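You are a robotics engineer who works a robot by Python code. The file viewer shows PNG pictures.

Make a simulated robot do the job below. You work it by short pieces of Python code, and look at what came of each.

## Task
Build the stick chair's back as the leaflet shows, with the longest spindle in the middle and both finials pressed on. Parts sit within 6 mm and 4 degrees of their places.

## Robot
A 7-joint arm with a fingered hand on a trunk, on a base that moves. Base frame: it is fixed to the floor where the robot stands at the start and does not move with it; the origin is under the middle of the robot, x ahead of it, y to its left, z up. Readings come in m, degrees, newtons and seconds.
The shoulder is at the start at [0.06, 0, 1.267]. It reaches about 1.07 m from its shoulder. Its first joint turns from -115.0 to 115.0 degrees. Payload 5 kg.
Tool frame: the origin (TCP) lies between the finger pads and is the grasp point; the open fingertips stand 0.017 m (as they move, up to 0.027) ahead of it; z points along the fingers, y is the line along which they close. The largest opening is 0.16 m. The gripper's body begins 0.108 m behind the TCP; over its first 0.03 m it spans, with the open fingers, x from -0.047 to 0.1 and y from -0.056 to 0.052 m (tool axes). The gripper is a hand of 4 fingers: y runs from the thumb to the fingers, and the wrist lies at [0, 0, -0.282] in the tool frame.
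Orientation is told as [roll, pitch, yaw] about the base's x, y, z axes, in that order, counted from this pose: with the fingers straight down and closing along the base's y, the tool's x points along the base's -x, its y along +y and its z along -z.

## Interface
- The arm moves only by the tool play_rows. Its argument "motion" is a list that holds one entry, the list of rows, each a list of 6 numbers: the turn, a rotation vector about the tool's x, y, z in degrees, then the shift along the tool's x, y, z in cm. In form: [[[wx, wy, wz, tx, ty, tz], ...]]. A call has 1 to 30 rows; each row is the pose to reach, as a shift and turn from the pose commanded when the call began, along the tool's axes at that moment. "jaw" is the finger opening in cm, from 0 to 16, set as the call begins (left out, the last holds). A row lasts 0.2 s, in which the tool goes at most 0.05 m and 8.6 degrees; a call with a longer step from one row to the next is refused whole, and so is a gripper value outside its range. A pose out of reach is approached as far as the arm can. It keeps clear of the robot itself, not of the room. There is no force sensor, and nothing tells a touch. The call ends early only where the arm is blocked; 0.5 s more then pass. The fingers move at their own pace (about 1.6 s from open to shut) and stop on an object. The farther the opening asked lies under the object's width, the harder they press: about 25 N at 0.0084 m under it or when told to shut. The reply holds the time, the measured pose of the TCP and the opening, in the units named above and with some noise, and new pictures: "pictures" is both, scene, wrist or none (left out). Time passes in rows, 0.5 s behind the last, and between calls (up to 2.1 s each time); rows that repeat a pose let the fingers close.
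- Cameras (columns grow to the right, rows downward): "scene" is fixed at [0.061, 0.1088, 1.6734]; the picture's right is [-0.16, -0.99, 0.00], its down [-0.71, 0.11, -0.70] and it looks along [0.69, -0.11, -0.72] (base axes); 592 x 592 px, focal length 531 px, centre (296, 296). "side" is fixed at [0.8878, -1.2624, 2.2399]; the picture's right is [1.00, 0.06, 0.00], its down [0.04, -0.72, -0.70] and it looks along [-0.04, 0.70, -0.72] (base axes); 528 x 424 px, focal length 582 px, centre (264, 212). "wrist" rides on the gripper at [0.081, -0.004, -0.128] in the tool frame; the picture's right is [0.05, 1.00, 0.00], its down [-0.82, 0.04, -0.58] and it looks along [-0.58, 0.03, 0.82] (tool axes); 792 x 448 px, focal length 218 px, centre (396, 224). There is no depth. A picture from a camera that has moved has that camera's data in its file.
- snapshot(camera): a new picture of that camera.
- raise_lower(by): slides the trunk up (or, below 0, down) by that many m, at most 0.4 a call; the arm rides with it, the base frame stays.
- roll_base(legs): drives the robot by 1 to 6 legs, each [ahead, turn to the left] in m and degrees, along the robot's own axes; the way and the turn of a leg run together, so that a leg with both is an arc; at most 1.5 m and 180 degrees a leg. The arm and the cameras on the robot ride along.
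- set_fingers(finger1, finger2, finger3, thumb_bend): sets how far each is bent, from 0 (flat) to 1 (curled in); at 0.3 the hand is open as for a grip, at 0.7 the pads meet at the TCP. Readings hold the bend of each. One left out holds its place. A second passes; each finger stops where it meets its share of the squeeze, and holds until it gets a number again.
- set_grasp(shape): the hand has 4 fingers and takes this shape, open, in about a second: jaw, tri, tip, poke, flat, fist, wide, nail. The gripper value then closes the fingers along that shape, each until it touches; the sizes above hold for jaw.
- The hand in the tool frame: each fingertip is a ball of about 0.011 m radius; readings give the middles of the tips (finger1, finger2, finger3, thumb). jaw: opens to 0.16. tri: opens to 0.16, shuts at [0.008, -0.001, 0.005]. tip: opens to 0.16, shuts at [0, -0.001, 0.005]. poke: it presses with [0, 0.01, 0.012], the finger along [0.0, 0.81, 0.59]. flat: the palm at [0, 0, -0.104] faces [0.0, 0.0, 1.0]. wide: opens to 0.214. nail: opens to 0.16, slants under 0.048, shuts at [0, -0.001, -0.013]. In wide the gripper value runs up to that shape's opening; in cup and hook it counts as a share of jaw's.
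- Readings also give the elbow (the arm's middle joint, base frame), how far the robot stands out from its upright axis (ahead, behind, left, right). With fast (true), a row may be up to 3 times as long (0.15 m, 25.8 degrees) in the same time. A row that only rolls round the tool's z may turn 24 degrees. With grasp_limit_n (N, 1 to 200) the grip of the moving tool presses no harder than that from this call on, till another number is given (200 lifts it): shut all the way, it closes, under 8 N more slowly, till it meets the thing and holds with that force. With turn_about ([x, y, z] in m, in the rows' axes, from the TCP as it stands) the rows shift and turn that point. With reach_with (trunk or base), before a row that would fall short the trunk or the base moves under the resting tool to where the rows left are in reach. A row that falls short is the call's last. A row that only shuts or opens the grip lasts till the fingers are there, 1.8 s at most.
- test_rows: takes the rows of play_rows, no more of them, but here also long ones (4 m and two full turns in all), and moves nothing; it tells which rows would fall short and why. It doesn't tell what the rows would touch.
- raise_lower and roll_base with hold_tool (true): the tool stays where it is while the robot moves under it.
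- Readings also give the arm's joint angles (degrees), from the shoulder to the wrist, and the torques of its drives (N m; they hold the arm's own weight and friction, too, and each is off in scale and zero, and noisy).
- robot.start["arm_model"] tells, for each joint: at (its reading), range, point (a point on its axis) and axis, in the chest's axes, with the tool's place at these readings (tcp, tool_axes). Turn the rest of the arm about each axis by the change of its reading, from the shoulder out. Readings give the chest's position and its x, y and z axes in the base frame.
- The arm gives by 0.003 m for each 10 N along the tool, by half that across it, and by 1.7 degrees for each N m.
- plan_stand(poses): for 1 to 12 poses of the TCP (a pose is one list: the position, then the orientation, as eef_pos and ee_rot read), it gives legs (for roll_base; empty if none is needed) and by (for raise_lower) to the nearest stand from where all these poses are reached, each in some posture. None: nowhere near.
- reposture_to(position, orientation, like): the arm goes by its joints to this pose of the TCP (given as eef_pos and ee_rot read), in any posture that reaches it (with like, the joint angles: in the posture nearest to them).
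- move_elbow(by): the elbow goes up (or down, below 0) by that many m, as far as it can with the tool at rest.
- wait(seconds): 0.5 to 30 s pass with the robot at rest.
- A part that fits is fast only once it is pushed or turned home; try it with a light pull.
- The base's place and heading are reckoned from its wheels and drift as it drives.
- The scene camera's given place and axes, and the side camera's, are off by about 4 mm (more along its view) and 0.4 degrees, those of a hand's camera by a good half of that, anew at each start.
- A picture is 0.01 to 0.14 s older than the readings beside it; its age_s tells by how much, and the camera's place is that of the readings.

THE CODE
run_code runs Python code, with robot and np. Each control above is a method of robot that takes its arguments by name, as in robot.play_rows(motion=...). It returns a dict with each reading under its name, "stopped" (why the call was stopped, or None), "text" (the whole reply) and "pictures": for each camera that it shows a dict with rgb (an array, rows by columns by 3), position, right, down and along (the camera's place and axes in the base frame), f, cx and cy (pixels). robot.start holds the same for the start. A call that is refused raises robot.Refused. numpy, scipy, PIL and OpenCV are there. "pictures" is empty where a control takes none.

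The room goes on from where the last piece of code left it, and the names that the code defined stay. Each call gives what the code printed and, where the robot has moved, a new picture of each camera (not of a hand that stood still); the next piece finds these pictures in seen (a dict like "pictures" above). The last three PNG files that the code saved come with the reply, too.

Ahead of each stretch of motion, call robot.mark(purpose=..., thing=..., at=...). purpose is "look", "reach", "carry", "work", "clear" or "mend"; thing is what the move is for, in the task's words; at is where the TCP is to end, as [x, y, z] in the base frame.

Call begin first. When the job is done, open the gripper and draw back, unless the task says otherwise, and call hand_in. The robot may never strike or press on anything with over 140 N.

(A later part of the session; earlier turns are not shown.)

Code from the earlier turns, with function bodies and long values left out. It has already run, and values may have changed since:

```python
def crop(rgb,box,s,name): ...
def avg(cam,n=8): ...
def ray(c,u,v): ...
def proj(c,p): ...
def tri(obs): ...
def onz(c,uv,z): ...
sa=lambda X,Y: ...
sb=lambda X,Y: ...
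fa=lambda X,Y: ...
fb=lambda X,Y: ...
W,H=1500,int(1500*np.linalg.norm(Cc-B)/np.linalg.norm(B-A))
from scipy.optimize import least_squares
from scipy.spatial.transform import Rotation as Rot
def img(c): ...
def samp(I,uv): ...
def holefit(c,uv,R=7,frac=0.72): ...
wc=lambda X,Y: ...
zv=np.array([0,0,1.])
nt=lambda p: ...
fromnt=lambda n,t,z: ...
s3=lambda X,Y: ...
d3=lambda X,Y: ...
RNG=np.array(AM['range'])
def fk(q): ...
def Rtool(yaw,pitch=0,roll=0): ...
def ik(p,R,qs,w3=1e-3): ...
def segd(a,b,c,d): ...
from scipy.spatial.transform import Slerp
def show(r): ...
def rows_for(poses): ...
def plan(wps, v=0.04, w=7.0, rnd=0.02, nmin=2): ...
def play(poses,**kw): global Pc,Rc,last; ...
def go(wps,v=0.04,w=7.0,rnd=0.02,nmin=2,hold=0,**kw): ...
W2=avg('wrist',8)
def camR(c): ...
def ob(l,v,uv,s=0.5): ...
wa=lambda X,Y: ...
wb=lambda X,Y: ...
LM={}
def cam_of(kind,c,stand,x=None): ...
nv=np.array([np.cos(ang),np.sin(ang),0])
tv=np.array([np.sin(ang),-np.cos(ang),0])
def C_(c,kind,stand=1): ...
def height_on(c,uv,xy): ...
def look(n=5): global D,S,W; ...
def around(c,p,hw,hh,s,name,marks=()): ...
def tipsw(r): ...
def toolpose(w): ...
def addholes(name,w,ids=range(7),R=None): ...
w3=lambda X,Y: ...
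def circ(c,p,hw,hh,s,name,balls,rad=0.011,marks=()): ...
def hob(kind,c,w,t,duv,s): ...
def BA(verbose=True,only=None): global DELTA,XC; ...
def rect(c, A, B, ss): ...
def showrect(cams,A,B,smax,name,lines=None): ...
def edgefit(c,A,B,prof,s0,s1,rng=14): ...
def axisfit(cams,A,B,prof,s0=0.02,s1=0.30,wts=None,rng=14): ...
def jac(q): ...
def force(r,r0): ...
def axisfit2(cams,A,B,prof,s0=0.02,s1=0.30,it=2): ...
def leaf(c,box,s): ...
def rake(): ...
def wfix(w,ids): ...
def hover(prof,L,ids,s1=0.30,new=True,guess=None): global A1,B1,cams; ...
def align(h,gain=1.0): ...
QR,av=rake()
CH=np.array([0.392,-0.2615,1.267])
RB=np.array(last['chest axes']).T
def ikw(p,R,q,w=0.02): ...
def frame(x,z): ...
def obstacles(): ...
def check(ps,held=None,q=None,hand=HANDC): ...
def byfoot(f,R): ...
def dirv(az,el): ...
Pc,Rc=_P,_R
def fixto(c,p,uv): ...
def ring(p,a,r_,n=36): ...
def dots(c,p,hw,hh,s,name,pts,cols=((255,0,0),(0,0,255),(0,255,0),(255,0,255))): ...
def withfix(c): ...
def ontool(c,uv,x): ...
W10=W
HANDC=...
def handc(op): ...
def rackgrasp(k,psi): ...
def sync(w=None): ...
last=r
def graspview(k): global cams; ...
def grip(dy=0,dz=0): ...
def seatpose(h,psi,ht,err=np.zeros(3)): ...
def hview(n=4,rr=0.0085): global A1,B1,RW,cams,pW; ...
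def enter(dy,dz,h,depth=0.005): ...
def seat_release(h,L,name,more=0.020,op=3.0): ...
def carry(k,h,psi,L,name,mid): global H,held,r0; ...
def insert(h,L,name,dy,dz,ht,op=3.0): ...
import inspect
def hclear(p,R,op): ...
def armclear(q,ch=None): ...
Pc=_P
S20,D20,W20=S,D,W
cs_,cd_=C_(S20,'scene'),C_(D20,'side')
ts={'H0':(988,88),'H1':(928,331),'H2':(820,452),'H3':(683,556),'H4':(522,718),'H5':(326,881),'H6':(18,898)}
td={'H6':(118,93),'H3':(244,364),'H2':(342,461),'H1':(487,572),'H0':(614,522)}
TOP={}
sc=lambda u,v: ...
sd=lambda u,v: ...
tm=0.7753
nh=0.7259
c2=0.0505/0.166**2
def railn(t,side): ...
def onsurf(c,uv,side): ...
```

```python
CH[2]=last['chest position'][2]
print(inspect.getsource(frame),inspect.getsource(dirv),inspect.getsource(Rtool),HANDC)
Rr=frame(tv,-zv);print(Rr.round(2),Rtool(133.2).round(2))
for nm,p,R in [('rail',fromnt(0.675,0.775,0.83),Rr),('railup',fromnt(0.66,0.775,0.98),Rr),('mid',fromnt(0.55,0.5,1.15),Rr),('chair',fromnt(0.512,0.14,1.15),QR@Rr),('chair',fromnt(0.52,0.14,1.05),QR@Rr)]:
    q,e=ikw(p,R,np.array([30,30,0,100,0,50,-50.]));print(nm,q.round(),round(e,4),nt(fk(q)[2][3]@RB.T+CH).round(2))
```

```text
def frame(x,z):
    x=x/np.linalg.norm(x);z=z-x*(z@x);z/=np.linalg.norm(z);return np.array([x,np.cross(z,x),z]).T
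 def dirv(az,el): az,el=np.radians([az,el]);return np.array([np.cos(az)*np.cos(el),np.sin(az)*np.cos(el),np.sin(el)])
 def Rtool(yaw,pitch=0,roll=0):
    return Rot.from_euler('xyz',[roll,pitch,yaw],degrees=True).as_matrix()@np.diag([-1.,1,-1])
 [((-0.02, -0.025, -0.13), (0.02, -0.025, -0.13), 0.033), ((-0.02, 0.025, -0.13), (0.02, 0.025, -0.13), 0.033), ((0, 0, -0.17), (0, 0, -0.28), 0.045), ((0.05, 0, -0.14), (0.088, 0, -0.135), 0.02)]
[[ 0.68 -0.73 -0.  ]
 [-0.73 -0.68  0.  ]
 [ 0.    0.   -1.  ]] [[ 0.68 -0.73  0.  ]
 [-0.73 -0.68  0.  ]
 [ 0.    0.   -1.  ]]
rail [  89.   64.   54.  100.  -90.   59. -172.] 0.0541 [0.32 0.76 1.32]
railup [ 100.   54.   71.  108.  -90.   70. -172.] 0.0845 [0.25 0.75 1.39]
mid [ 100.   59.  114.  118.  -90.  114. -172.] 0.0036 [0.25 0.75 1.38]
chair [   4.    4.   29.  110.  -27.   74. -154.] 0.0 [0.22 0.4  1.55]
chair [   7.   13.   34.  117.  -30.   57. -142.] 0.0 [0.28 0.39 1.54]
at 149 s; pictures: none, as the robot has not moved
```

```python
Rr=frame(-tv,-zv)
for nm,p,R in [('rail',fromnt(0.675,0.775,0.83),Rr),('railup',fromnt(0.66,0.775,0.98),Rr),('mid',fromnt(0.55,0.5,1.15),Rr),('chair',fromnt(0.512,0.14,1.15),QR@Rr),('chair',fromnt(0.52,0.14,1.05),QR@Rr)]:
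    q,e=ikw(p,R,np.array([30,30,0,100,0,50,-0.]));print(nm,q.round(),round(e,4),nt(fk(q)[2][3]@RB.T+CH).round(2))
def sim(ps,op=0.028,q=None,held=None):
    q=np.array(last['joint angles']) if q is None else q
    for i,(p,R) in enumerate(ps):
        q,e=ikw(p,R,q,w=0.1);a=armclear(q)
        print(i,nt(p).round(3),q.round(),round(e,4),a[0],'el',a[1],'wr',a[2],hclear(p,R,op))
    return q
R_a=frame(zv,dirv(35,0))
sl=Slerp([0,1],Rot.from_matrix([R_a,Rr]))
back=[(Pc-d*Rc[:,2],Rc) for d in (0.006,0.02)]
_P=Pc.copy();Pc=back[-1][0]
wps=[(_P-0.065*Rc[:,2]+[0,0,0.004],Rc),(fromnt(0.495,0.36,0.86),frame(zv,dirv(25,0))),(fromnt(0.60,0.50,0.90),sl(0.25).as_matrix()),(fromnt(0.66,0.62,0.94),sl(0.65).as_matrix()),(fromnt(0.675,0.74,0.93),Rr)]
ps=back+plan(wps,v=0.045,w=8,rnd=0.015)
Pc=_P
sim(ps)
print(robot.test_rows(motion=[rows_for(ps[:30])])['text'].split('fingertips')[0])
```

```text
rail [ 54.  51.   2.  88. -14.  47. -44.] 0.0 [0.43 0.62 1.38]
railup [ 53.  36.  -1.  90. -16.  63. -52.] 0.0 [0.38 0.58 1.46]
mid [ 29.  -3.   1. 118. -22.  77. -31.] 0.0 [0.18 0.44 1.56]
chair [ -1.   4.  23. 110. -26.  74.  26.] 0.0 [0.22 0.4  1.55]
chair [ -7.  12.  17. 117. -24.  57.  34.] 0.0 [0.26 0.38 1.54]
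0 [0.548 0.197 0.778] [ -84.  101.  -22.  117. -119.   86.  -78.] 0.0 {} el [0.089 0.074 1.06 ] wr [0.271 0.245 0.754] {'H1': 10.1, 'H3': 8.5, 'H2': 5.4}
1 [0.534 0.199 0.776] [ -86.  101.  -20.  118. -118.   87.  -78.] 0.0 {} el [0.081 0.075 1.062] wr [0.257 0.247 0.753] {'H1': 18.7, 'H3': 16.2, 'H2': 10.2}
2 [0.523 0.201 0.776] [ -86.  101.  -19.  118. -117.   87.  -79.] 0.0 {} el [0.075 0.076 1.064] wr [0.246 0.249 0.753] {'H1': 26.2, 'H3': 23.6, 'H2': 17.3}
3 [0.495 0.211 0.78 ] [ -89.  100.  -16.  120. -115.   89.  -79.] 0.0 {} el [0.059 0.079 1.069] wr [0.219 0.259 0.756] {'H2': 39.4}
4 [0.491 0.248 0.799] [ -85.   95.  -14.  125. -112.   88.  -79.] 0.0 {} el [0.077 0.067 1.099] wr [0.21  0.259 0.781] {}
5 [0.492 0.288 0.821] [ -81.   91.  -13.  129. -109.   86.  -78.] 0.0 {} el [0.102 0.058 1.128] wr [0.212 0.263 0.809] {}
6 [0.494 0.328 0.843] [ -77.   87.  -12.  134. -107.   84.  -77.] 0.0 {} el [0.13  0.052 1.156] wr [0.219 0.268 0.837] {}
7 [0.501 0.365 0.861] [ -73.   84.  -13.  138. -108.   81.  -75.] 0.0 {} el [0.156 0.05  1.174] wr [0.231 0.283 0.864] {}
8 [0.522 0.396 0.87 ] [ -73.   88.  -17.  145. -122.   80.  -64.] 0.0001 {} el [0.161 0.051 1.144] wr [0.246 0.342 0.89 ] {}
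9 [0.544 0.426 0.879] [ -72.   98.  -22.  147. -136.   83.  -55.] 0.0159 {} el [0.173 0.061 1.082] wr [0.27  0.396 0.897] {}
10 [0.567 0.456 0.887] [ -70.  111.  -28.  147. -150.   90.  -45.] 0.0306 {} el [0.19  0.092 0.999] wr [0.299 0.46  0.908] {}
11 [0.589 0.485 0.896] [ -70.  129.  -36.  147. -164.   99.  -31.] 0.0308 {} el [0.192 0.161 0.901] wr [0.332 0.528 0.943] {}
12 [0.605 0.51  0.903] [ -96.  155.  -25.  147. -164.   95.   -4.] 0.0212 {} el [0.123 0.314 0.806] wr [0.357 0.573 0.99 ] {}
13 [0.615 0.53  0.91 ] [ -92.  155.  -25.  147. -164.  100.  -13.] 0.0406 {} el [0.131 0.311 0.806] wr [0.349 0.584 0.99 ] {}
14 [0.625 0.549 0.916] [ -92.  155.  -23.  147. -164.  101.  -19.] 0.0769 {} el [0.131 0.312 0.805] wr [0.343 0.59  0.989] {}
15 [0.634 0.569 0.923] [ -94.  155.  -21.  147. -164.  102.  -24.] 0.1151 {} el [0.126 0.314 0.805] wr [0.338 0.593 0.987] {}
16 [0.644 0.588 0.929] [ -98.  155.  -16.  147. -164.  100.  -28.] 0.1532 {} el [0.115 0.319 0.805] wr [0.334 0.595 0.984] {}
17 [0.654 0.608 0.936] [-112.  155.   -5.  147. -164.   95.  -28.] 0.1904 {} el [0.082 0.341 0.804] wr [0.331 0.592 0.979] {}
18 [0.661 0.628 0.939] [-112.  155.   -3.  147. -164.   96.  -35.] 0.2242 {} el [0.081 0.342 0.804] wr [0.323 0.6   0.979] {}
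19 [0.664 0.651 0.937] [-112.  155.   -0.  147. -164.   97.  -42.] 0.2543 {} el [0.079 0.343 0.804] wr [0.313 0.609 0.979] {}
20 [0.667 0.673 0.936] [-112.  155.    2.  147. -164.   98.  -50.] 0.2838 {} el [0.078 0.344 0.804] wr [0.304 0.618 0.979] {}
21 [0.669 0.695 0.934] [-112.  155.    5.  147. -164.   97.  -58.] 0.3124 {} el [0.077 0.345 0.804] wr [0.294 0.625 0.978] {}
22 [0.672 0.718 0.932] [-112.  155.    7.  146. -164.   95.  -66.] 0.3395 {} el [0.076 0.346 0.804] wr [0.288 0.633 0.973] {}
23 [0.674 0.734 0.93 ] [-112.  155.    8.  145. -164.   93.  -73.] 0.3585 {} el [0.075 0.347 0.804] wr [0.284 0.638 0.969] {}
24 [0.675 0.74  0.93 ] [-112.  155.    8.  145. -164.   92.  -75.] 0.3645 {} el [0.075 0.347 0.804] wr [0.283 0.64  0.968] {}
would fall short: row 10, 11, 12, 13, 14, 15, 16, 17, 18, 19, 20, 21, 22, 23, 24, 25 (row 10: joint 4 at its end (1 is at the shoulder); short by 0.028 m and 6.0 degrees; another posture of the arm reaches the last pose; with reach_with the robot looks for a place from which the rows are in reach)
at 149 s; pictures: scene, wrist, side
```

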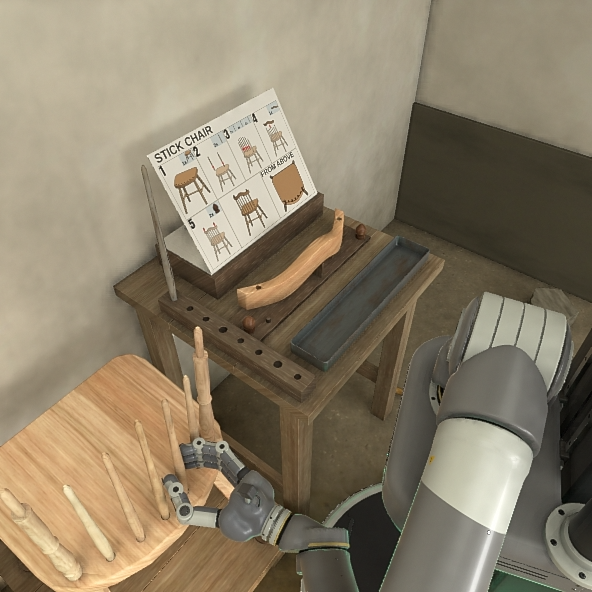

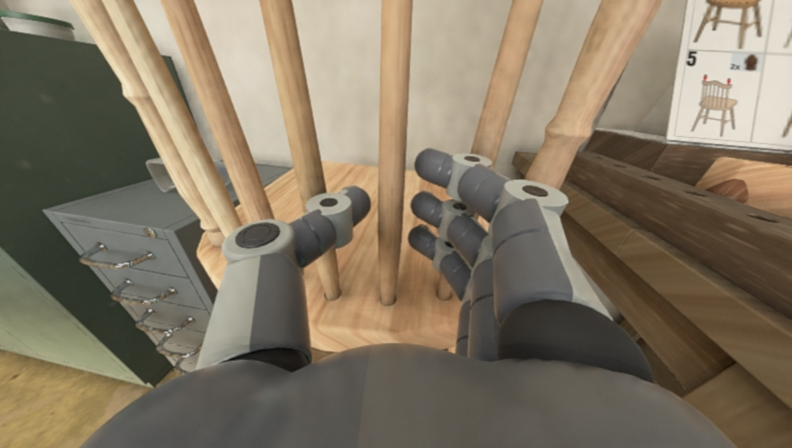

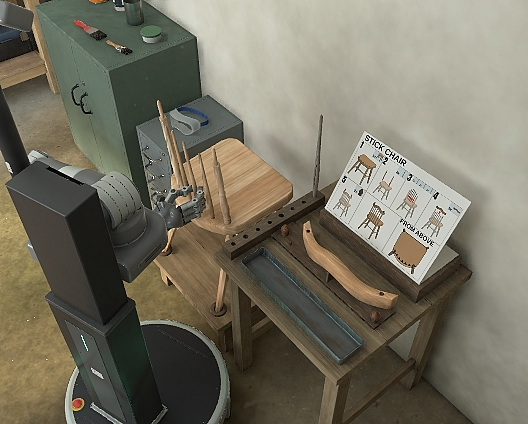

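```python
def pose_of(q):
    p,R,_=fk(np.array(q,float));return RB@p+CH,RB@R
qA=ikw(Pc-0.07*Rc[:,2]+[0,0,0.01],Rc,np.array(last['joint angles']),w=0.1)[0]
qD=ikw(fromnt(0.675,0.75,0.93),Rr,np.array([53,40,0,90,-15,58,-50.]))[0];print(qA.round(),qD.round())
for s in np.linspace(0,1,15):
    q=qA+(qD-qA)*s;p,R=pose_of(q);a=armclear(q);print(round(s,2),nt(p).round(3),'z',nt(R[:,2]).round(2),'x',nt(R[:,0]).round(2),a[0],a[1],a[2],hclear(p,R,0.028))
```

```text
[ -89.   99.  -15.  121. -114.   90.  -80.] [ 50.  40.  -0.  92. -15.  57. -46.]
0.0 [0.485 0.208 0.782] z [ 0.98 -0.17  0.08] x [-0.09 -0.    1.  ] {} [0.052 0.079 1.075] [0.208 0.256 0.758] {}
0.07 [0.507 0.256 0.783] z [0.99 0.11 0.07] x [-0.09  0.14  0.99] {} [0.115 0.06  1.103] [0.227 0.225 0.763] {'H1': 39.6, 'H2': 33.3}
0.14 [0.519 0.303 0.782] z [0.93 0.38 0.04] x [-0.15  0.27  0.95] {} [0.181 0.053 1.131] [0.258 0.197 0.772] {'H1': 29.1}
0.21 [0.523 0.347 0.779] z [ 0.79  0.61 -0.02] x [-0.26  0.37  0.89] {} [0.247 0.06  1.159] [0.301 0.174 0.785] {'H0': 37.2, 'H1': 32.5}
0.29 [0.522 0.385 0.774] z [ 0.6  0.8 -0.1] x [-0.41  0.41  0.81] {} [0.311 0.08  1.188] [0.354 0.161 0.803] {'H0': 34.2}
0.36 [0.519 0.415 0.769] z [ 0.37  0.91 -0.2 ] x [-0.57  0.4   0.72] {'H1': 66, 'H3': 59, 'H4': 76, 'H2': 50} [0.369 0.112 1.216] [0.415 0.16  0.826] {'H1': 35.8}
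0.43 [0.517 0.438 0.765] z [ 0.13  0.94 -0.32] x [-0.73  0.31  0.61] {'H0': 55, 'H1': 14, 'H3': -1, 'H4': 41, 'H2': -1} [0.419 0.156 1.244] [0.48  0.174 0.854] {'H0': 18.5, 'H1': 21.3, 'H3': 17.0, 'H2': 10.5}
0.5 [0.521 0.456 0.763] z [-0.08  0.9  -0.44] x [-0.85  0.16  0.5 ] {'H0': -4, 'H1': -42, 'H3': -5, 'H4': 50, 'H2': -60} [0.459 0.208 1.272] [0.545 0.204 0.886] {'H0': -1.3, 'H1': -31.9, 'H3': 13.4, 'H2': -41.2}
0.57 [0.533 0.473 0.765] z [-0.26  0.79 -0.56] x [-0.92 -0.03  0.38] {'H0': -65, 'H1': -38, 'H3': 55, 'H2': 4} [0.487 0.266 1.299] [0.606 0.251 0.922] {'H0': -55.4, 'H1': -6.4, 'H2': 34.7}
0.64 [0.552 0.492 0.772] z [-0.38  0.63 -0.68] x [-0.93 -0.26  0.27] {'H0': -28, 'H1': 39} [0.503 0.328 1.325] [0.659 0.313 0.963] {'H0': 10.9}
0.71 [0.579 0.518 0.786] z [-0.42  0.46 -0.78] x [-0.85 -0.49  0.18] {'H0': 48} [0.505 0.389 1.351] [0.698 0.39  1.007] {}
0.79 [0.61  0.555 0.808] z [-0.4   0.28 -0.87] x [-0.71 -0.7   0.1 ] {} [0.494 0.448 1.376] [0.722 0.476 1.054] {}
0.86 [0.64  0.606 0.839] z [-0.31  0.14 -0.94] x [-0.51 -0.86  0.04] {} [0.472 0.502 1.399] [0.726 0.568 1.104] {}
0.93 [0.664 0.672 0.879] z [-0.17  0.04 -0.99] x [-0.26 -0.96  0.01] {} [0.44  0.547 1.422] [0.711 0.661 1.157] {}
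1.0 [0.675 0.75  0.93 ] z [-0.  0. -1.] x [-0. -1.  0.] {} [0.401 0.583 1.443] [0.675 0.75  1.212] {}
at 149 s; pictures: none, as the robot has not moved
```

```python
from scipy.interpolate import CubicSpline
import time
def samp(a,b,n): return np.linspace(a,b,n)
def obs_pts(rail=True):
    P_=[];r_=[]
    for on,(a,b,rr) in obstacles().items():
        P_.append(samp(a,b,14));r_+= [rr]*14
    return np.concatenate(P_),np.array(r_)
def body(q,op=0.028):
    p,R,pts=fk(q);p=RB@p+CH;R=RB@R;pts=pts@RB.T+CH
    hl=np.array([[0,0,0],[0,0.03,-0.01],[0,-0.03,-0.01],[0,0.035,-0.055],[0,-0.04,-0.055],[0,0.02,-0.11],[0,-0.02,-0.11],[0.075,0,-0.135],[0,0,-0.17],[0,0,-0.22]])
    hr=np.array([0.04,0.035,0.02,0.045,0.035,0.05,0.05,0.03,0.05,0.05])
    B=np.concatenate([p+hl@R.T,samp(pts[5],pts[3],6),samp(pts[3],pts[1],5)[1:4]]);r_=np.r_[hr,[0.065]*9]
    return p,R,B,r_,pts
def sdf(B,OP,OR):
    d=(np.linalg.norm(B[:,None]-OP[None],axis=2)-OR).min(1)
    N=B@nv;T=B@tv;Z=B[:,2]
    def box(lo,hi):
        X=np.stack([N,T,Z],1);e=np.maximum(lo-X,X-hi);return np.linalg.norm(np.maximum(e,0),axis=1)+np.minimum(e.max(1),0)
    for lo,hi in BOX: d=np.minimum(d,box(np.array(lo),np.array(hi)))
    return d
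BOX=[((0.45,0.42,0.3),(1.1,1.05,0.76)),((0.50,0.45,0.7),(0.91,0.51,0.781)),((0.655,0.57,0.7),(0.765,0.98,0.81)),((0.655,0.69,0.7),(0.71,0.86,0.857)),((0.82,0.56,0.7),(1.1,1.0,0.83)),((0.88,0.56,0.7),(1.1,1.0,0.95)),((0.94,0.56,0.7),(1.1,1.0,1.08)),((0.53,-0.07,0.3),(0.95,0.35,0.675))]
def optpath(qA,qD,init,N=20,margin=0.04,w3=0.15):
    OP,OR=obs_pts();k=len(init);u=np.linspace(0,1,k+2);s=np.linspace(0,1,N+1)
    def Q(x): return CubicSpline(u,np.vstack([qA,x.reshape(k,7),qD]),bc_type='natural')(s)
    def f(x):
        q=Q(x);res=[];P_=[];Rs=[]
        for i in range(N+1):
            p,R,B,r_,pts=body(q[i]);P_.append(p);Rs.append(R)
            m=margin*min(1,0.4+i*0.3,0.4+(N-i)*0.3)
            res.append(40*np.maximum(0,m-(sdf(B,OP,OR)-r_)))
        P_=np.array(P_);Rs=Rot.from_matrix(np.array(Rs))
        res+=[np.radians(np.diff(q,axis=0)).ravel()*0.7,np.diff(P_,axis=0).ravel()*6,(Rs[:-1].inv()*Rs[1:]).as_rotvec().ravel()*1.2,np.diff(P_,2,axis=0).ravel()*6,w3*np.radians(q[:,2]),
              0.05*np.maximum(0,q-(RNG[:,1]-8)).ravel(),0.05*np.maximum(0,RNG[:,0]+8-q).ravel()]
        return np.concatenate(res)
    t0=time.time();r=least_squares(f,np.array(init,float).ravel(),max_nfev=25,x_scale=20);print(r.cost,time.time()-t0)
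    return CubicSpline(u,np.vstack([qA,r.x.reshape(k,7),qD]),bc_type='natural')
sp=optpath(qA,qD,[[-65,75,-12,132,-100,80,-75],[-30,45,-8,135,-70,70,-60],[15,28,-3,120,-35,58,-50]])
OP,OR=obs_pts()
for s in np.linspace(0,1,21):
    q=sp(s);p,R,B,r_,pts=body(q);print(round(s,2),q.round(),nt(p).round(3),'z',nt(R[:,2]).round(2),'x',nt(R[:,0]).round(2),(sdf(B,OP,OR)-r_).min().round(3),nt(pts[3]).round(2),nt(pts[5]).round(2))
```

```text
1.30870060139965 2.7243642807006836
0.0 [ -89.   99.  -15.  121. -114.   90.  -80.] [0.485 0.208 0.782] z [ 0.98 -0.17  0.08] x [-0.09 -0.    1.  ] 0.022 [0.05 0.08 1.08] [0.21 0.26 0.76]
0.05 [ -84.   94.  -13.  122. -109.   91.  -75.] [0.484 0.237 0.799] z [ 1.   -0.    0.09] x [-0.09  0.16  0.98] 0.032 [0.08 0.06 1.11] [0.2  0.24 0.77]
0.1 [ -79.   89.  -10.  123. -105.   92.  -70.] [0.48  0.266 0.816] z [0.98 0.17 0.09] x [-0.14  0.3   0.94] 0.039 [0.12 0.05 1.14] [0.2  0.22 0.79]
0.15 [ -73.   83.   -8.  124. -101.   92.  -66.] [0.476 0.292 0.833] z [0.94 0.34 0.07] x [-0.21  0.42  0.88] 0.051 [0.16 0.05 1.18] [0.21 0.2  0.81]
0.2 [-67.  77.  -7. 126. -97.  91. -61.] [0.472 0.316 0.851] z [0.87 0.49 0.02] x [-0.31  0.51  0.8 ] 0.065 [0.2  0.05 1.22] [0.23 0.18 0.84]
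0.25 [-60.  70.  -5. 129. -94.  89. -56.] [0.472 0.339 0.869] z [ 0.78  0.62 -0.05] x [-0.41  0.57  0.71] 0.069 [0.24 0.07 1.27] [0.25 0.16 0.88]
0.3 [-53.  62.  -5. 132. -91.  86. -52.] [0.475 0.362 0.888] z [ 0.67  0.73 -0.14] x [-0.52  0.6   0.6 ] 0.071 [0.28 0.1  1.32] [0.29 0.16 0.93]
0.35 [-45.  54.  -4. 135. -89.  82. -48.] [0.48  0.388 0.907] z [ 0.56  0.79 -0.24] x [-0.64  0.6   0.49] 0.067 [0.31 0.14 1.37] [0.32 0.16 0.98]
0.4 [-37.  45.  -4. 137. -87.  78. -44.] [0.485 0.417 0.923] z [ 0.43  0.83 -0.35] x [-0.75  0.55  0.37] 0.069 [0.33 0.19 1.42] [0.36 0.18 1.02]
0.45 [-29.  37.  -4. 139. -84.  73. -41.] [0.49  0.446 0.936] z [ 0.32  0.83 -0.46] x [-0.85  0.46  0.25] 0.061 [0.34 0.24 1.45] [0.4  0.21 1.06]
0.5 [-20.  31.  -4. 140. -81.  68. -40.] [0.494 0.473 0.945] z [ 0.21  0.81 -0.55] x [-0.93  0.33  0.14] 0.054 [0.35 0.29 1.48] [0.44 0.25 1.1 ]
0.55 [-12.  27.  -5. 139. -77.  64. -39.] [0.502 0.498 0.95 ] z [ 0.11  0.77 -0.63] x [-0.98  0.18  0.05] 0.039 [0.34 0.33 1.5 ] [0.47 0.28 1.13]
0.6 [ -4.  24.  -5. 136. -72.  61. -39.] [0.514 0.523 0.953] z [ 0.02  0.71 -0.7 ] x [-1.   -0.   -0.03] 0.04 [0.34 0.37 1.51] [0.51 0.32 1.15]
0.65 [  4.  23.  -5. 132. -67.  58. -40.] [0.531 0.549 0.955] z [-0.05  0.64 -0.76] x [-0.98 -0.19 -0.09] 0.058 [0.35 0.39 1.51] [0.55 0.37 1.17]
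0.7 [ 12.  24.  -5. 127. -60.  57. -41.] [0.55  0.577 0.956] z [-0.11  0.57 -0.82] x [-0.92 -0.37 -0.14] 0.096 [0.35 0.42 1.51] [0.58 0.42 1.19]
0.75 [ 19.  25.  -5. 122. -54.  55. -42.] [0.569 0.606 0.955] z [-0.14  0.48 -0.86] x [-0.82 -0.54 -0.17] 0.115 [0.36 0.44 1.51] [0.61 0.47 1.2 ]
0.8 [ 26.  27.  -4. 116. -46.  55. -43.] [0.589 0.634 0.952] z [-0.16  0.39 -0.91] x [-0.69 -0.7  -0.18] 0.088 [0.37 0.47 1.5 ] [0.63 0.52 1.21]
0.85 [ 32.  30.  -3. 110. -39.  55. -44.] [0.609 0.662 0.947] z [-0.16  0.3  -0.94] x [-0.54 -0.82 -0.17] 0.065 [0.38 0.49 1.49] [0.65 0.58 1.21]
0.9 [ 39.  33.  -2. 104. -31.  55. -45.] [0.63  0.689 0.94 ] z [-0.13  0.19 -0.97] x [-0.37 -0.92 -0.14] 0.047 [0.39 0.52 1.47] [0.67 0.63 1.21]
0.95 [ 45.  36.  -1.  98. -23.  56. -46.] [0.652 0.717 0.934] z [-0.08  0.09 -0.99] x [-0.18 -0.98 -0.08] 0.037 [0.4  0.55 1.46] [0.67 0.69 1.21]
1.0 [ 50.  40.  -0.  92. -15.  57. -46.] [0.675 0.75  0.93 ] z [-0.  0. -1.] x [-0. -1.  0.] 0.033 [0.4  0.58 1.44] [0.67 0.75 1.21]
at 149 s; pictures: none, as the robot has not moved
```

```python
pD=fromnt(0.678,0.69,0.945)
qD=ikw(pD,Rr,np.array([45,40,0,90,-15,58,-50.]))[0]
sp=optpath(qA,qD,[sp(0.25),sp(0.5),sp(0.75)],margin=0.055)
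def rows_from(sp,pre,endpose,v=0.045,w=8.0):
    S_=np.linspace(0,1,41);wps=pre+[pose_of(sp(s)) for s in S_[1:-1]]+[endpose]
    return plan(wps,v=v,w=w,rnd=0.008)
back=[(Pc-d*Rc[:,2],Rc) for d in (0.006,0.02)]
_P=Pc.copy();Pc=back[-1][0]
ps=back+rows_from(sp,[(_P-0.055*Rc[:,2]+[0,0,0.004],Rc)],(pD,Rr))
Pc=_P
q=np.array(last['joint angles'])
for i,(p,R) in enumerate(ps):
    q,e=ikw(p,R,q,w=0.1);p_,R_,B,r_,pts=body(q);print(i,q.round(),round(e,4),nt(p).round(3),(sdf(B,OP,OR)-r_).min().round(3),hclear(p,R,0.028),armclear(q)[0],nt(pts[3]).round(2),nt(pts[5]).round(2))
print(robot.test_rows(motion=[rows_for(ps[:30])])['text'].split('fingertips')[0])
```

```text
1.2914297071323482 3.1055872440338135
0 [ -84.  101.  -22.  117. -119.   86.  -78.] 0.0 [0.548 0.197 0.778] -0.041 {'H1': 10.1, 'H3': 8.5, 'H2': 5.4} {} [0.09 0.07 1.06] [0.27 0.24 0.75]
1 [ -86.  101.  -20.  118. -118.   87.  -78.] 0.0 [0.534 0.199 0.776] -0.027 {'H1': 18.7, 'H3': 16.2, 'H2': 10.2} {} [0.08 0.08 1.06] [0.26 0.25 0.75]
2 [ -86.  101.  -19.  118. -117.   87.  -79.] 0.0 [0.523 0.201 0.777] -0.016 {'H1': 26.0, 'H3': 23.4, 'H2': 17.1} {} [0.07 0.08 1.06] [0.25 0.25 0.75]
3 [ -88.   99.  -16.  120. -114.   89.  -79.] 0.0 [0.495 0.21  0.781] 0.012 {'H2': 39.1} {} [0.06 0.08 1.07] [0.22 0.25 0.76]
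4 [ -86.   95.  -13.  122. -110.   91.  -77.] 0.0 [0.479 0.229 0.795] 0.032 {} {} [0.07 0.07 1.1 ] [0.2  0.24 0.77]
5 [ -84.   92.  -11.  122. -107.   91.  -74.] 0.0 [0.474 0.246 0.805] 0.045 {} {} [0.08 0.06 1.12] [0.19 0.23 0.78]
6 [ -81.   89.  -10.  123. -103.   92.  -71.] 0.0 [0.467 0.263 0.816] 0.052 {} {} [0.1  0.06 1.14] [0.19 0.22 0.79]
7 [ -78.   86.   -8.  124. -100.   92.  -68.] 0.0 [0.46  0.278 0.826] 0.061 {} {} [0.12 0.05 1.16] [0.19 0.21 0.8 ]
8 [-75.  82.  -7. 125. -97.  92. -66.] 0.0 [0.454 0.293 0.838] 0.07 {} {} [0.14 0.05 1.19] [0.19 0.19 0.82]
9 [-72.  78.  -6. 126. -93.  91. -63.] 0.0 [0.448 0.306 0.85 ] 0.08 {} {} [0.16 0.05 1.21] [0.2  0.18 0.84]
10 [-69.  74.  -5. 127. -90.  90. -61.] 0.0 [0.444 0.319 0.862] 0.088 {} {} [0.18 0.06 1.24] [0.21 0.17 0.86]
11 [-65.  70.  -5. 129. -88.  89. -58.] 0.0 [0.442 0.331 0.874] 0.091 {} {} [0.2  0.06 1.27] [0.22 0.16 0.88]
12 [-62.  65.  -5. 130. -85.  87. -56.] 0.0 [0.443 0.344 0.887] 0.095 {} {} [0.22 0.08 1.3 ] [0.24 0.15 0.91]
13 [-58.  60.  -5. 132. -83.  85. -54.] 0.0 [0.445 0.357 0.9  ] 0.091 {} {} [0.25 0.09 1.33] [0.26 0.14 0.94]
14 [-54.  55.  -6. 134. -81.  83. -52.] 0.0 [0.449 0.371 0.912] 0.09 {} {} [0.26 0.11 1.36] [0.29 0.15 0.97]
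15 [-50.  50.  -7. 135. -79.  80. -50.] 0.0 [0.452 0.387 0.923] 0.089 {} {} [0.28 0.14 1.39] [0.31 0.15 1.  ]
16 [-47.  45.  -8. 137. -77.  77. -49.] 0.0 [0.456 0.403 0.933] 0.084 {} {} [0.29 0.17 1.42] [0.34 0.16 1.02]
17 [-43.  41. -10. 138. -75.  74. -47.] 0.0 [0.459 0.42  0.941] 0.083 {} {} [0.3  0.19 1.44] [0.36 0.18 1.05]
18 [-39.  36. -11. 139. -73.  71. -46.] 0.0 [0.462 0.436 0.948] 0.074 {} {'H3': 77, 'H2': 73} [0.31 0.22 1.46] [0.39 0.2  1.07]
19 [-35.  32. -13. 140. -71.  69. -45.] 0.0 [0.465 0.453 0.954] 0.066 {} {'H1': 77, 'H3': 74, 'H2': 69} [0.31 0.25 1.48] [0.41 0.22 1.1 ]
20 [-31.  29. -15. 140. -69.  66. -44.] 0.0 [0.469 0.468 0.959] 0.063 {} {'H0': 64, 'H1': 77, 'H2': 70} [0.31 0.28 1.49] [0.43 0.24 1.12]
21 [-28.  26. -17. 140. -67.  63. -44.] 0.0 [0.474 0.482 0.962] 0.056 {} {'H0': 52, 'H2': 79} [0.31 0.3  1.5 ] [0.45 0.26 1.14]
22 [-24.  24. -18. 139. -64.  61. -44.] 0.0 [0.48  0.496 0.964] 0.052 {} {'H0': 46} [0.31 0.32 1.51] [0.48 0.29 1.15]
23 [-20.  22. -20. 137. -61.  59. -44.] 0.0 [0.489 0.51  0.966] 0.054 {} {'H0': 48} [0.31 0.34 1.52] [0.5  0.31 1.17]
24 [-16.  21. -21. 135. -57.  57. -45.] 0.0 [0.5   0.524 0.968] 0.063 {} {'H0': 58} [0.31 0.35 1.52] [0.52 0.34 1.18]
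25 [-12.  21. -22. 133. -53.  55. -45.] 0.0 [0.513 0.538 0.969] 0.08 {} {'H0': 75} [0.32 0.36 1.52] [0.54 0.37 1.19]
26 [ -7.  21. -23. 130. -48.  54. -46.] 0.0 [0.527 0.553 0.97 ] 0.102 {} {} [0.32 0.38 1.52] [0.56 0.4  1.2 ]
27 [ -3.  22. -24. 127. -43.  53. -47.] 0.0 [0.542 0.569 0.97 ] 0.127 {} {} [0.33 0.39 1.52] [0.58 0.43 1.21]
28 [  1.  23. -24. 124. -38.  52. -48.] 0.0 [0.557 0.584 0.969] 0.139 {} {} [0.34 0.4  1.51] [0.6  0.46 1.22]
29 [  6.  24. -24. 120. -33.  52. -49.] 0.0 [0.573 0.599 0.967] 0.125 {} {} [0.35 0.41 1.51] [0.62 0.5  1.23]
30 [ 10.  26. -23. 116. -27.  52. -50.] 0.0 [0.589 0.614 0.964] 0.107 {} {} [0.37 0.42 1.5 ] [0.63 0.53 1.23]
31 [ 15.  28. -22. 113. -22.  53. -51.] 0.0 [0.606 0.628 0.961] 0.091 {} {} [0.38 0.44 1.5 ] [0.64 0.56 1.23]
32 [ 19.  30. -21. 109. -17.  54. -51.] 0.0 [0.623 0.642 0.956] 0.075 {} {} [0.39 0.45 1.49] [0.66 0.59 1.23]
33 [ 23.  32. -20. 105. -11.  54. -51.] 0.0 [0.641 0.657 0.952] 0.062 {} {} [0.4  0.47 1.48] [0.67 0.62 1.23]
34 [ 28.  34. -19. 101.  -6.  55. -52.] 0.0 [0.659 0.672 0.948] 0.053 {} {} [0.41 0.49 1.47] [0.67 0.66 1.23]
35 [ 31.  36. -18.  98.  -2.  56. -51.] 0.0 [0.673 0.686 0.946] 0.049 {} {} [0.41 0.5  1.46] [0.68 0.68 1.23]
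36 [ 32.  37. -18.  97.  -1.  56. -51.] 0.0 [0.678 0.69  0.945] 0.048 {} {} [0.42 0.51 1.46] [0.68 0.69 1.23]
would fall short: row 28 (row 28: joint 4 at its end (1 is at the shoulder); short by 0.014 m and 233.0 degrees; another posture of the arm reaches the last pose; with reach_with the robot looks for a place from which the rows are in reach)
at 149 s; pictures: scene, wrist, side
```

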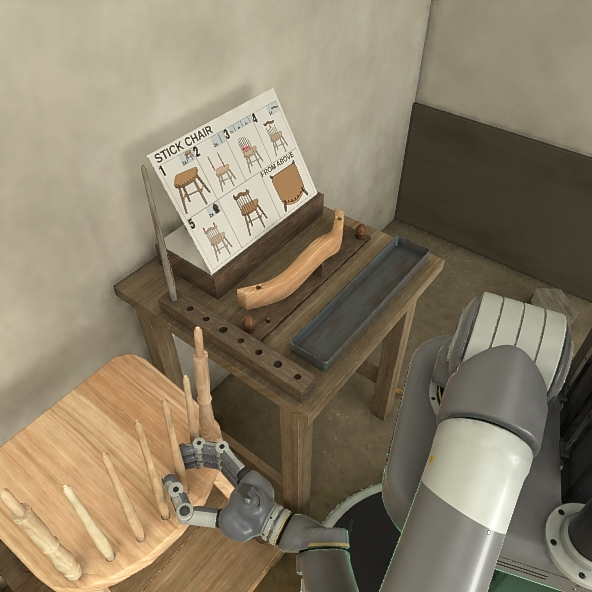

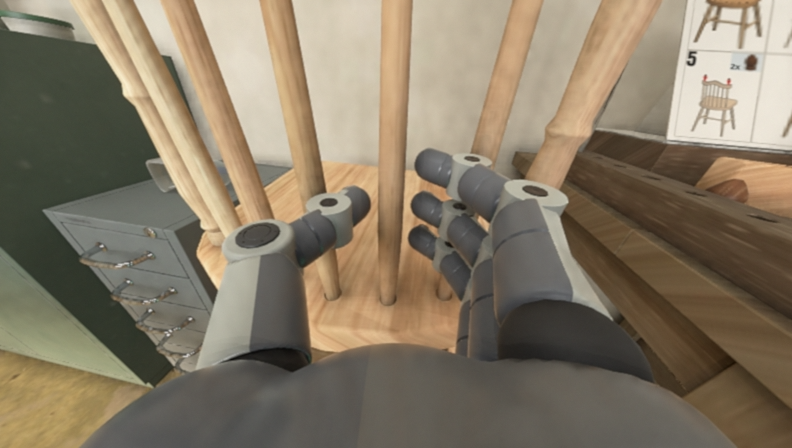

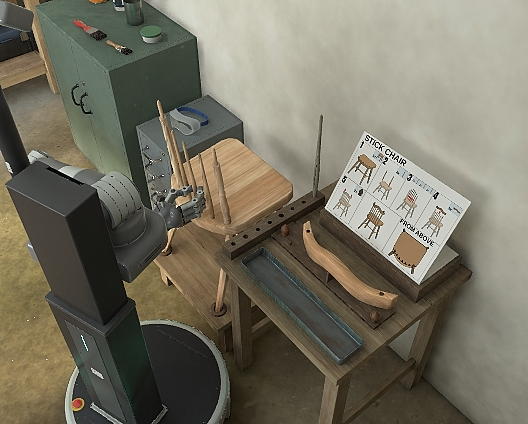

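```python
src=inspect.getsource(optpath).replace("def optpath(qA,qD,init,N=20,margin=0.04,w3=0.15)","def optpath(qA,qD,init,N=20,margin=0.04,w3=0.15,wr=1.2,wq=0.7)").replace(".ravel()*1.2",".ravel()*wr").replace(".ravel()*0.7",".ravel()*wq")
exec(src)
sp1=sp
for wr in (2.5,4):
    sp=optpath(qA,qD,[sp1(0.25),sp1(0.5),sp1(0.75)],margin=0.055,wr=wr)
    _P=Pc.copy();Pc=back[-1][0]
    ps=back+rows_from(sp,[(_P-0.055*Rc[:,2]+[0,0,0.004],Rc)],(pD,Rr))
    Pc=_P;print(len(ps))
    q=np.array(last['joint angles'])
    for i,(p,R) in enumerate(ps):
        q,e=ikw(p,R,q,w=0.1);p_,R_,B,r_,pts=body(q)
        if i%2==0:print(i,q.round(),round(e,4),nt(p).round(3),nt(R[:,2]).round(2),(sdf(B,OP,OR)-r_).min().round(3),nt(pts[3]).round(2),nt(pts[5]).round(2))
    print(robot.test_rows(motion=[rows_for(ps[:30])])['text'].split('fingertips')[0])
```

```text
3.578687143532689 2.40466046333313
36
0 [ -84.  101.  -22.  117. -119.   86.  -78.] 0.0 [0.548 0.197 0.778] [ 0.98 -0.17  0.08] -0.041 [0.09 0.07 1.06] [0.27 0.24 0.75]
2 [ -86.  101.  -19.  118. -117.   87.  -79.] 0.0 [0.523 0.201 0.777] [ 0.98 -0.17  0.08] -0.016 [0.07 0.08 1.06] [0.25 0.25 0.75]
4 [ -87.   97.  -13.  121. -110.   92.  -76.] 0.0 [0.481 0.235 0.799] [ 0.99 -0.06  0.12] 0.033 [0.07 0.07 1.09] [0.2  0.25 0.76]
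6 [ -82.   93.  -10.  123. -102.   95.  -70.] 0.0 [0.469 0.279 0.828] [0.97 0.14 0.18] 0.053 [0.1  0.06 1.12] [0.2  0.24 0.78]
8 [-77.  87.  -8. 124. -95.  97. -63.] 0.0 [0.454 0.317 0.858] [0.92 0.34 0.21] 0.079 [0.13 0.05 1.15] [0.2  0.22 0.8 ]
10 [-71.  80.  -8. 127. -88.  97. -57.] 0.0 [0.442 0.347 0.891] [0.82 0.54 0.2 ] 0.091 [0.16 0.05 1.2 ] [0.21 0.2  0.83]
12 [-65.  71.  -9. 130. -83.  95. -51.] 0.0 [0.442 0.372 0.926] [0.69 0.71 0.15] 0.103 [0.21 0.06 1.26] [0.25 0.17 0.89]
14 [-59.  60. -12. 134. -80.  91. -46.] 0.0 [0.451 0.4   0.96 ] [0.55 0.83 0.05] 0.101 [0.24 0.09 1.33] [0.3  0.17 0.95]
16 [-53.  49. -16. 137. -78.  86. -42.] 0.0 [0.462 0.434 0.988] [ 0.4   0.91 -0.08] 0.092 [0.27 0.14 1.4 ] [0.35 0.18 1.01]
18 [-46.  39. -21. 139. -76.  82. -39.] 0.0 [0.47  0.472 1.006] [ 0.25  0.94 -0.22] 0.063 [0.29 0.2  1.45] [0.4  0.21 1.07]
20 [-39.  31. -25. 139. -73.  77. -37.] 0.0 [0.478 0.506 1.015] [ 0.11  0.92 -0.36] 0.059 [0.3  0.25 1.48] [0.45 0.25 1.12]
22 [-32.  26. -29. 136. -69.  72. -36.] 0.0 [0.491 0.534 1.017] [-0.01  0.86 -0.51] 0.052 [0.3  0.3  1.51] [0.49 0.29 1.16]
24 [-23.  22. -31. 132. -61.  67. -37.] 0.0 [0.513 0.56  1.016] [-0.1   0.76 -0.64] 0.075 [0.31 0.33 1.52] [0.54 0.35 1.2 ]
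26 [-14.  22. -32. 126. -51.  62. -40.] 0.0 [0.541 0.586 1.012] [-0.16  0.63 -0.76] 0.126 [0.32 0.36 1.52] [0.59 0.41 1.23]
28 [ -3.  24. -31. 119. -39.  59. -43.] 0.0 [0.572 0.611 1.002] [-0.18  0.48 -0.86] 0.145 [0.35 0.39 1.51] [0.62 0.48 1.24]
30 [  8.  28. -28. 111. -25.  57. -47.] 0.0 [0.604 0.634 0.985] [-0.17  0.31 -0.94] 0.109 [0.37 0.42 1.5 ] [0.65 0.55 1.25]
32 [ 19.  32. -24. 104. -12.  57. -51.] 0.0 [0.64  0.658 0.964] [-0.11  0.15 -0.98] 0.073 [0.4  0.46 1.48] [0.67 0.62 1.24]
34 [ 29.  36. -21.  98.  -1.  57. -53.] 0.0 [0.673 0.686 0.947] [-0.02  0.02 -1.  ] 0.05 [0.42 0.5  1.46] [0.68 0.68 1.23]
would fall short: row 27 (row 27: joint 4 at its end (1 is at the shoulder); short by 0.013 m and 247.0 degrees; another posture of the arm reaches the last pose; with reach_with the robot looks for a place from which the rows are in reach)

8.044016201121504 3.4126734733581543
35
0 [ -84.  101.  -22.  117. -119.   86.  -78.] 0.0 [0.548 0.197 0.778] [ 0.98 -0.17  0.08] -0.041 [0.09 0.07 1.06] [0.27 0.24 0.75]
2 [ -86.  101.  -19.  118. -117.   87.  -79.] 0.0 [0.523 0.201 0.777] [ 0.98 -0.17  0.08] -0.016 [0.07 0.08 1.06] [0.25 0.25 0.75]
4 [ -87.   97.  -13.  121. -109.   93.  -77.] 0.0 [0.479 0.232 0.805] [ 0.99 -0.06  0.15] 0.033 [0.06 0.07 1.09] [0.2  0.25 0.76]
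6 [ -84.   93.  -11.  122. -100.   98.  -72.] 0.0 [0.463 0.274 0.842] [0.96 0.13 0.25] 0.055 [0.08 0.06 1.11] [0.19 0.24 0.77]
8 [-80.  88.  -9. 123. -92. 101. -67.] 0.0 [0.442 0.312 0.88 ] [0.89 0.34 0.31] 0.086 [0.11 0.06 1.14] [0.19 0.22 0.79]
10 [-75.  81.  -9. 126. -84. 103. -61.] 0.0 [0.422 0.342 0.919] [0.78 0.54 0.32] 0.113 [0.14 0.05 1.19] [0.2  0.19 0.83]
12 [-70.  71. -11. 130. -79. 102. -54.] 0.0 [0.415 0.368 0.961] [0.64 0.72 0.28] 0.124 [0.17 0.06 1.26] [0.23 0.17 0.88]
14 [-65.  60. -15. 134. -75.  99. -48.] 0.0 [0.419 0.398 0.999] [0.49 0.85 0.18] 0.128 [0.21 0.09 1.33] [0.28 0.16 0.95]
16 [-59.  50. -20. 137. -72.  95. -42.] 0.0 [0.427 0.434 1.026] [0.33 0.94 0.06] 0.118 [0.24 0.13 1.39] [0.33 0.17 1.01]
18 [-53.  41. -25. 139. -71.  90. -37.] 0.0 [0.436 0.47  1.04 ] [ 0.17  0.98 -0.09] 0.073 [0.26 0.18 1.44] [0.39 0.19 1.07]
20 [-46.  34. -30. 138. -68.  84. -34.] 0.0 [0.45  0.501 1.041] [ 0.02  0.96 -0.26] 0.054 [0.28 0.23 1.48] [0.44 0.23 1.11]
22 [-38.  28. -34. 135. -64.  78. -32.] 0.0 [0.473 0.528 1.036] [-0.1   0.89 -0.44] 0.051 [0.3  0.27 1.5 ] [0.5  0.28 1.16]
24 [-29.  25. -37. 129. -58.  72. -33.] 0.0 [0.505 0.556 1.029] [-0.17  0.78 -0.6 ] 0.074 [0.31 0.31 1.51] [0.55 0.34 1.2 ]
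26 [-18.  25. -38. 123. -47.  66. -36.] 0.0 [0.541 0.585 1.02 ] [-0.22  0.63 -0.75] 0.119 [0.33 0.34 1.51] [0.6  0.41 1.23]
28 [ -5.  27. -35. 115. -34.  62. -42.] 0.0 [0.576 0.612 1.002] [-0.22  0.45 -0.87] 0.143 [0.36 0.38 1.5 ] [0.64 0.49 1.25]
30 [  9.  31. -31. 108. -19.  59. -48.] 0.0 [0.615 0.638 0.978] [-0.18  0.25 -0.95] 0.098 [0.39 0.42 1.49] [0.66 0.57 1.25]
32 [ 22.  35. -26. 101.  -4.  58. -53.] 0.0 [0.657 0.669 0.954] [-0.07  0.07 -0.99] 0.06 [0.41 0.47 1.47] [0.68 0.65 1.23]
34 [ 28.  38. -23.  97.   3.  57. -55.] 0.0 [0.678 0.69  0.945] [ 0.  0. -1.] 0.048 [0.42 0.49 1.46] [0.68 0.69 1.23]
would fall short: row 27 (row 27: joint 4 at its end (1 is at the shoulder); short by 0.015 m and 231.0 degrees; another posture of the arm reaches the last pose; with reach_with the robot looks for a place from which the rows are in reach)
at 149 s; pictures: scene, wrist, side
```

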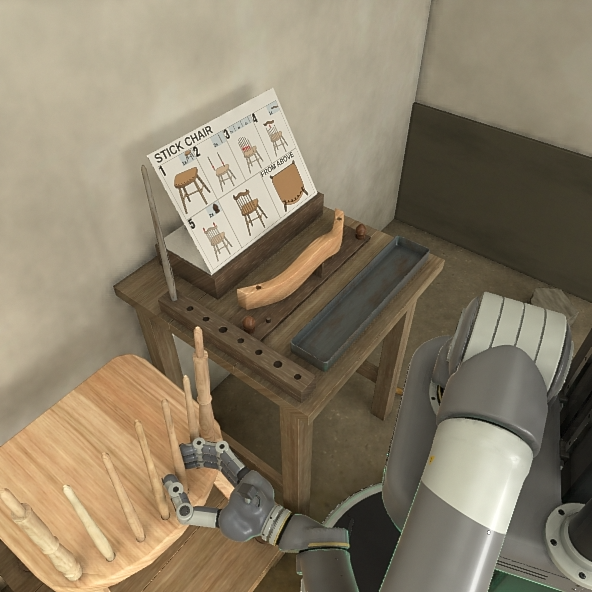

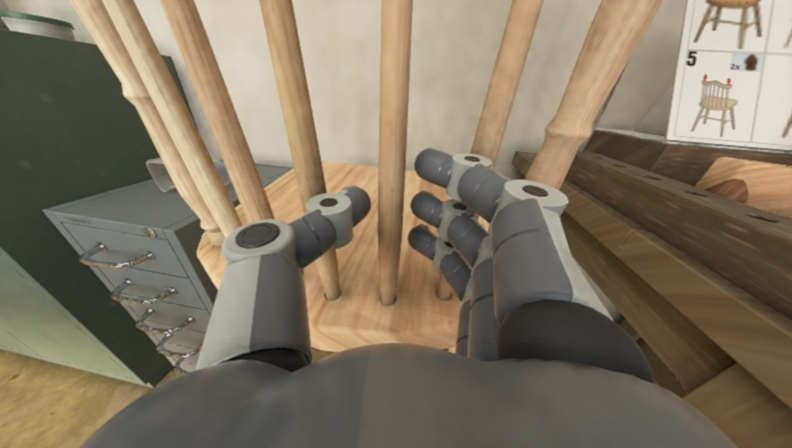

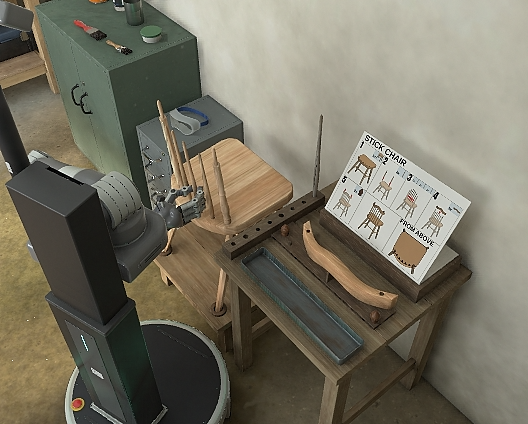

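```python
sp=sp1
_P=Pc.copy();Pc=back[-1][0]
ps=back+rows_from(sp,[(_P-0.055*Rc[:,2]+[0,0,0.004],Rc)],(pD,Rr))
Pc=_P
robot.mark(purpose='reach',thing='crest rail',at=list(fromnt(0.675,0.775,0.826)))
r=play(ps[:14]);CH[2]=last['chest position'][2]
q=np.array(r['joint angles']);dmin=9
for i,(p,R) in enumerate(ps[14:]):
    q,e=ikw(p,R,q,w=0.1);p_,R_,B,r_,pts=body(q);dmin=min(dmin,(sdf(B,OP,OR)-r_).min())
t=robot.test_rows(motion=[rows_for(ps[14:])])['text'];print(dmin,t.split('fingertips')[0])
assert t.startswith('every') and dmin>0.04
r=play(ps[14:],jaw=6.5);CH[2]=last['chest position'][2]
look(8);W21,S21,D21=W,S,D;sync(W)
crop(W['rgb'],(246,0,546,350),4,'a.png')
```

```text
{'stopped': None, 'clock': 152.2, 'eef_pos': [0.5682, 0.0439, 0.9013], 'ee_rot': [-80.2, 36.8, 89.7], 'opening': 0.0247, 'joint angles': [-57.8, 59.7, -5.0, 132.3, -83.1, 85.6, -54.1], 'chest position': [0.3917, -0.2611, 1.1697]}
  cmd [0.5689 0.0445 0.8998] meas-cmd mm [-0.7 -0.6  1.5]
0.04801023485938714 every row is in reach

{'stopped': None, 'clock': 157.4, 'eef_pos': [0.9671, -0.0368, 0.946], 'ee_rot': [0.0, 0.0, -46.7], 'opening': 0.0643, 'joint angles': [31.8, 36.6, -17.6, 96.8, -1.3, 57.0, -51.4], 'chest position': [0.3921, -0.2615, 1.1696]}
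  cmd [ 0.9666 -0.0389  0.945 ] meas-cmd mm [0.5 2.1 1. ]
hand - cmd mm (n,t,z) [0.6 2.1 1. ] deg [0.01 0.09 0.04]
at 157 s; pictures: scene, wrist, side, a.png
```

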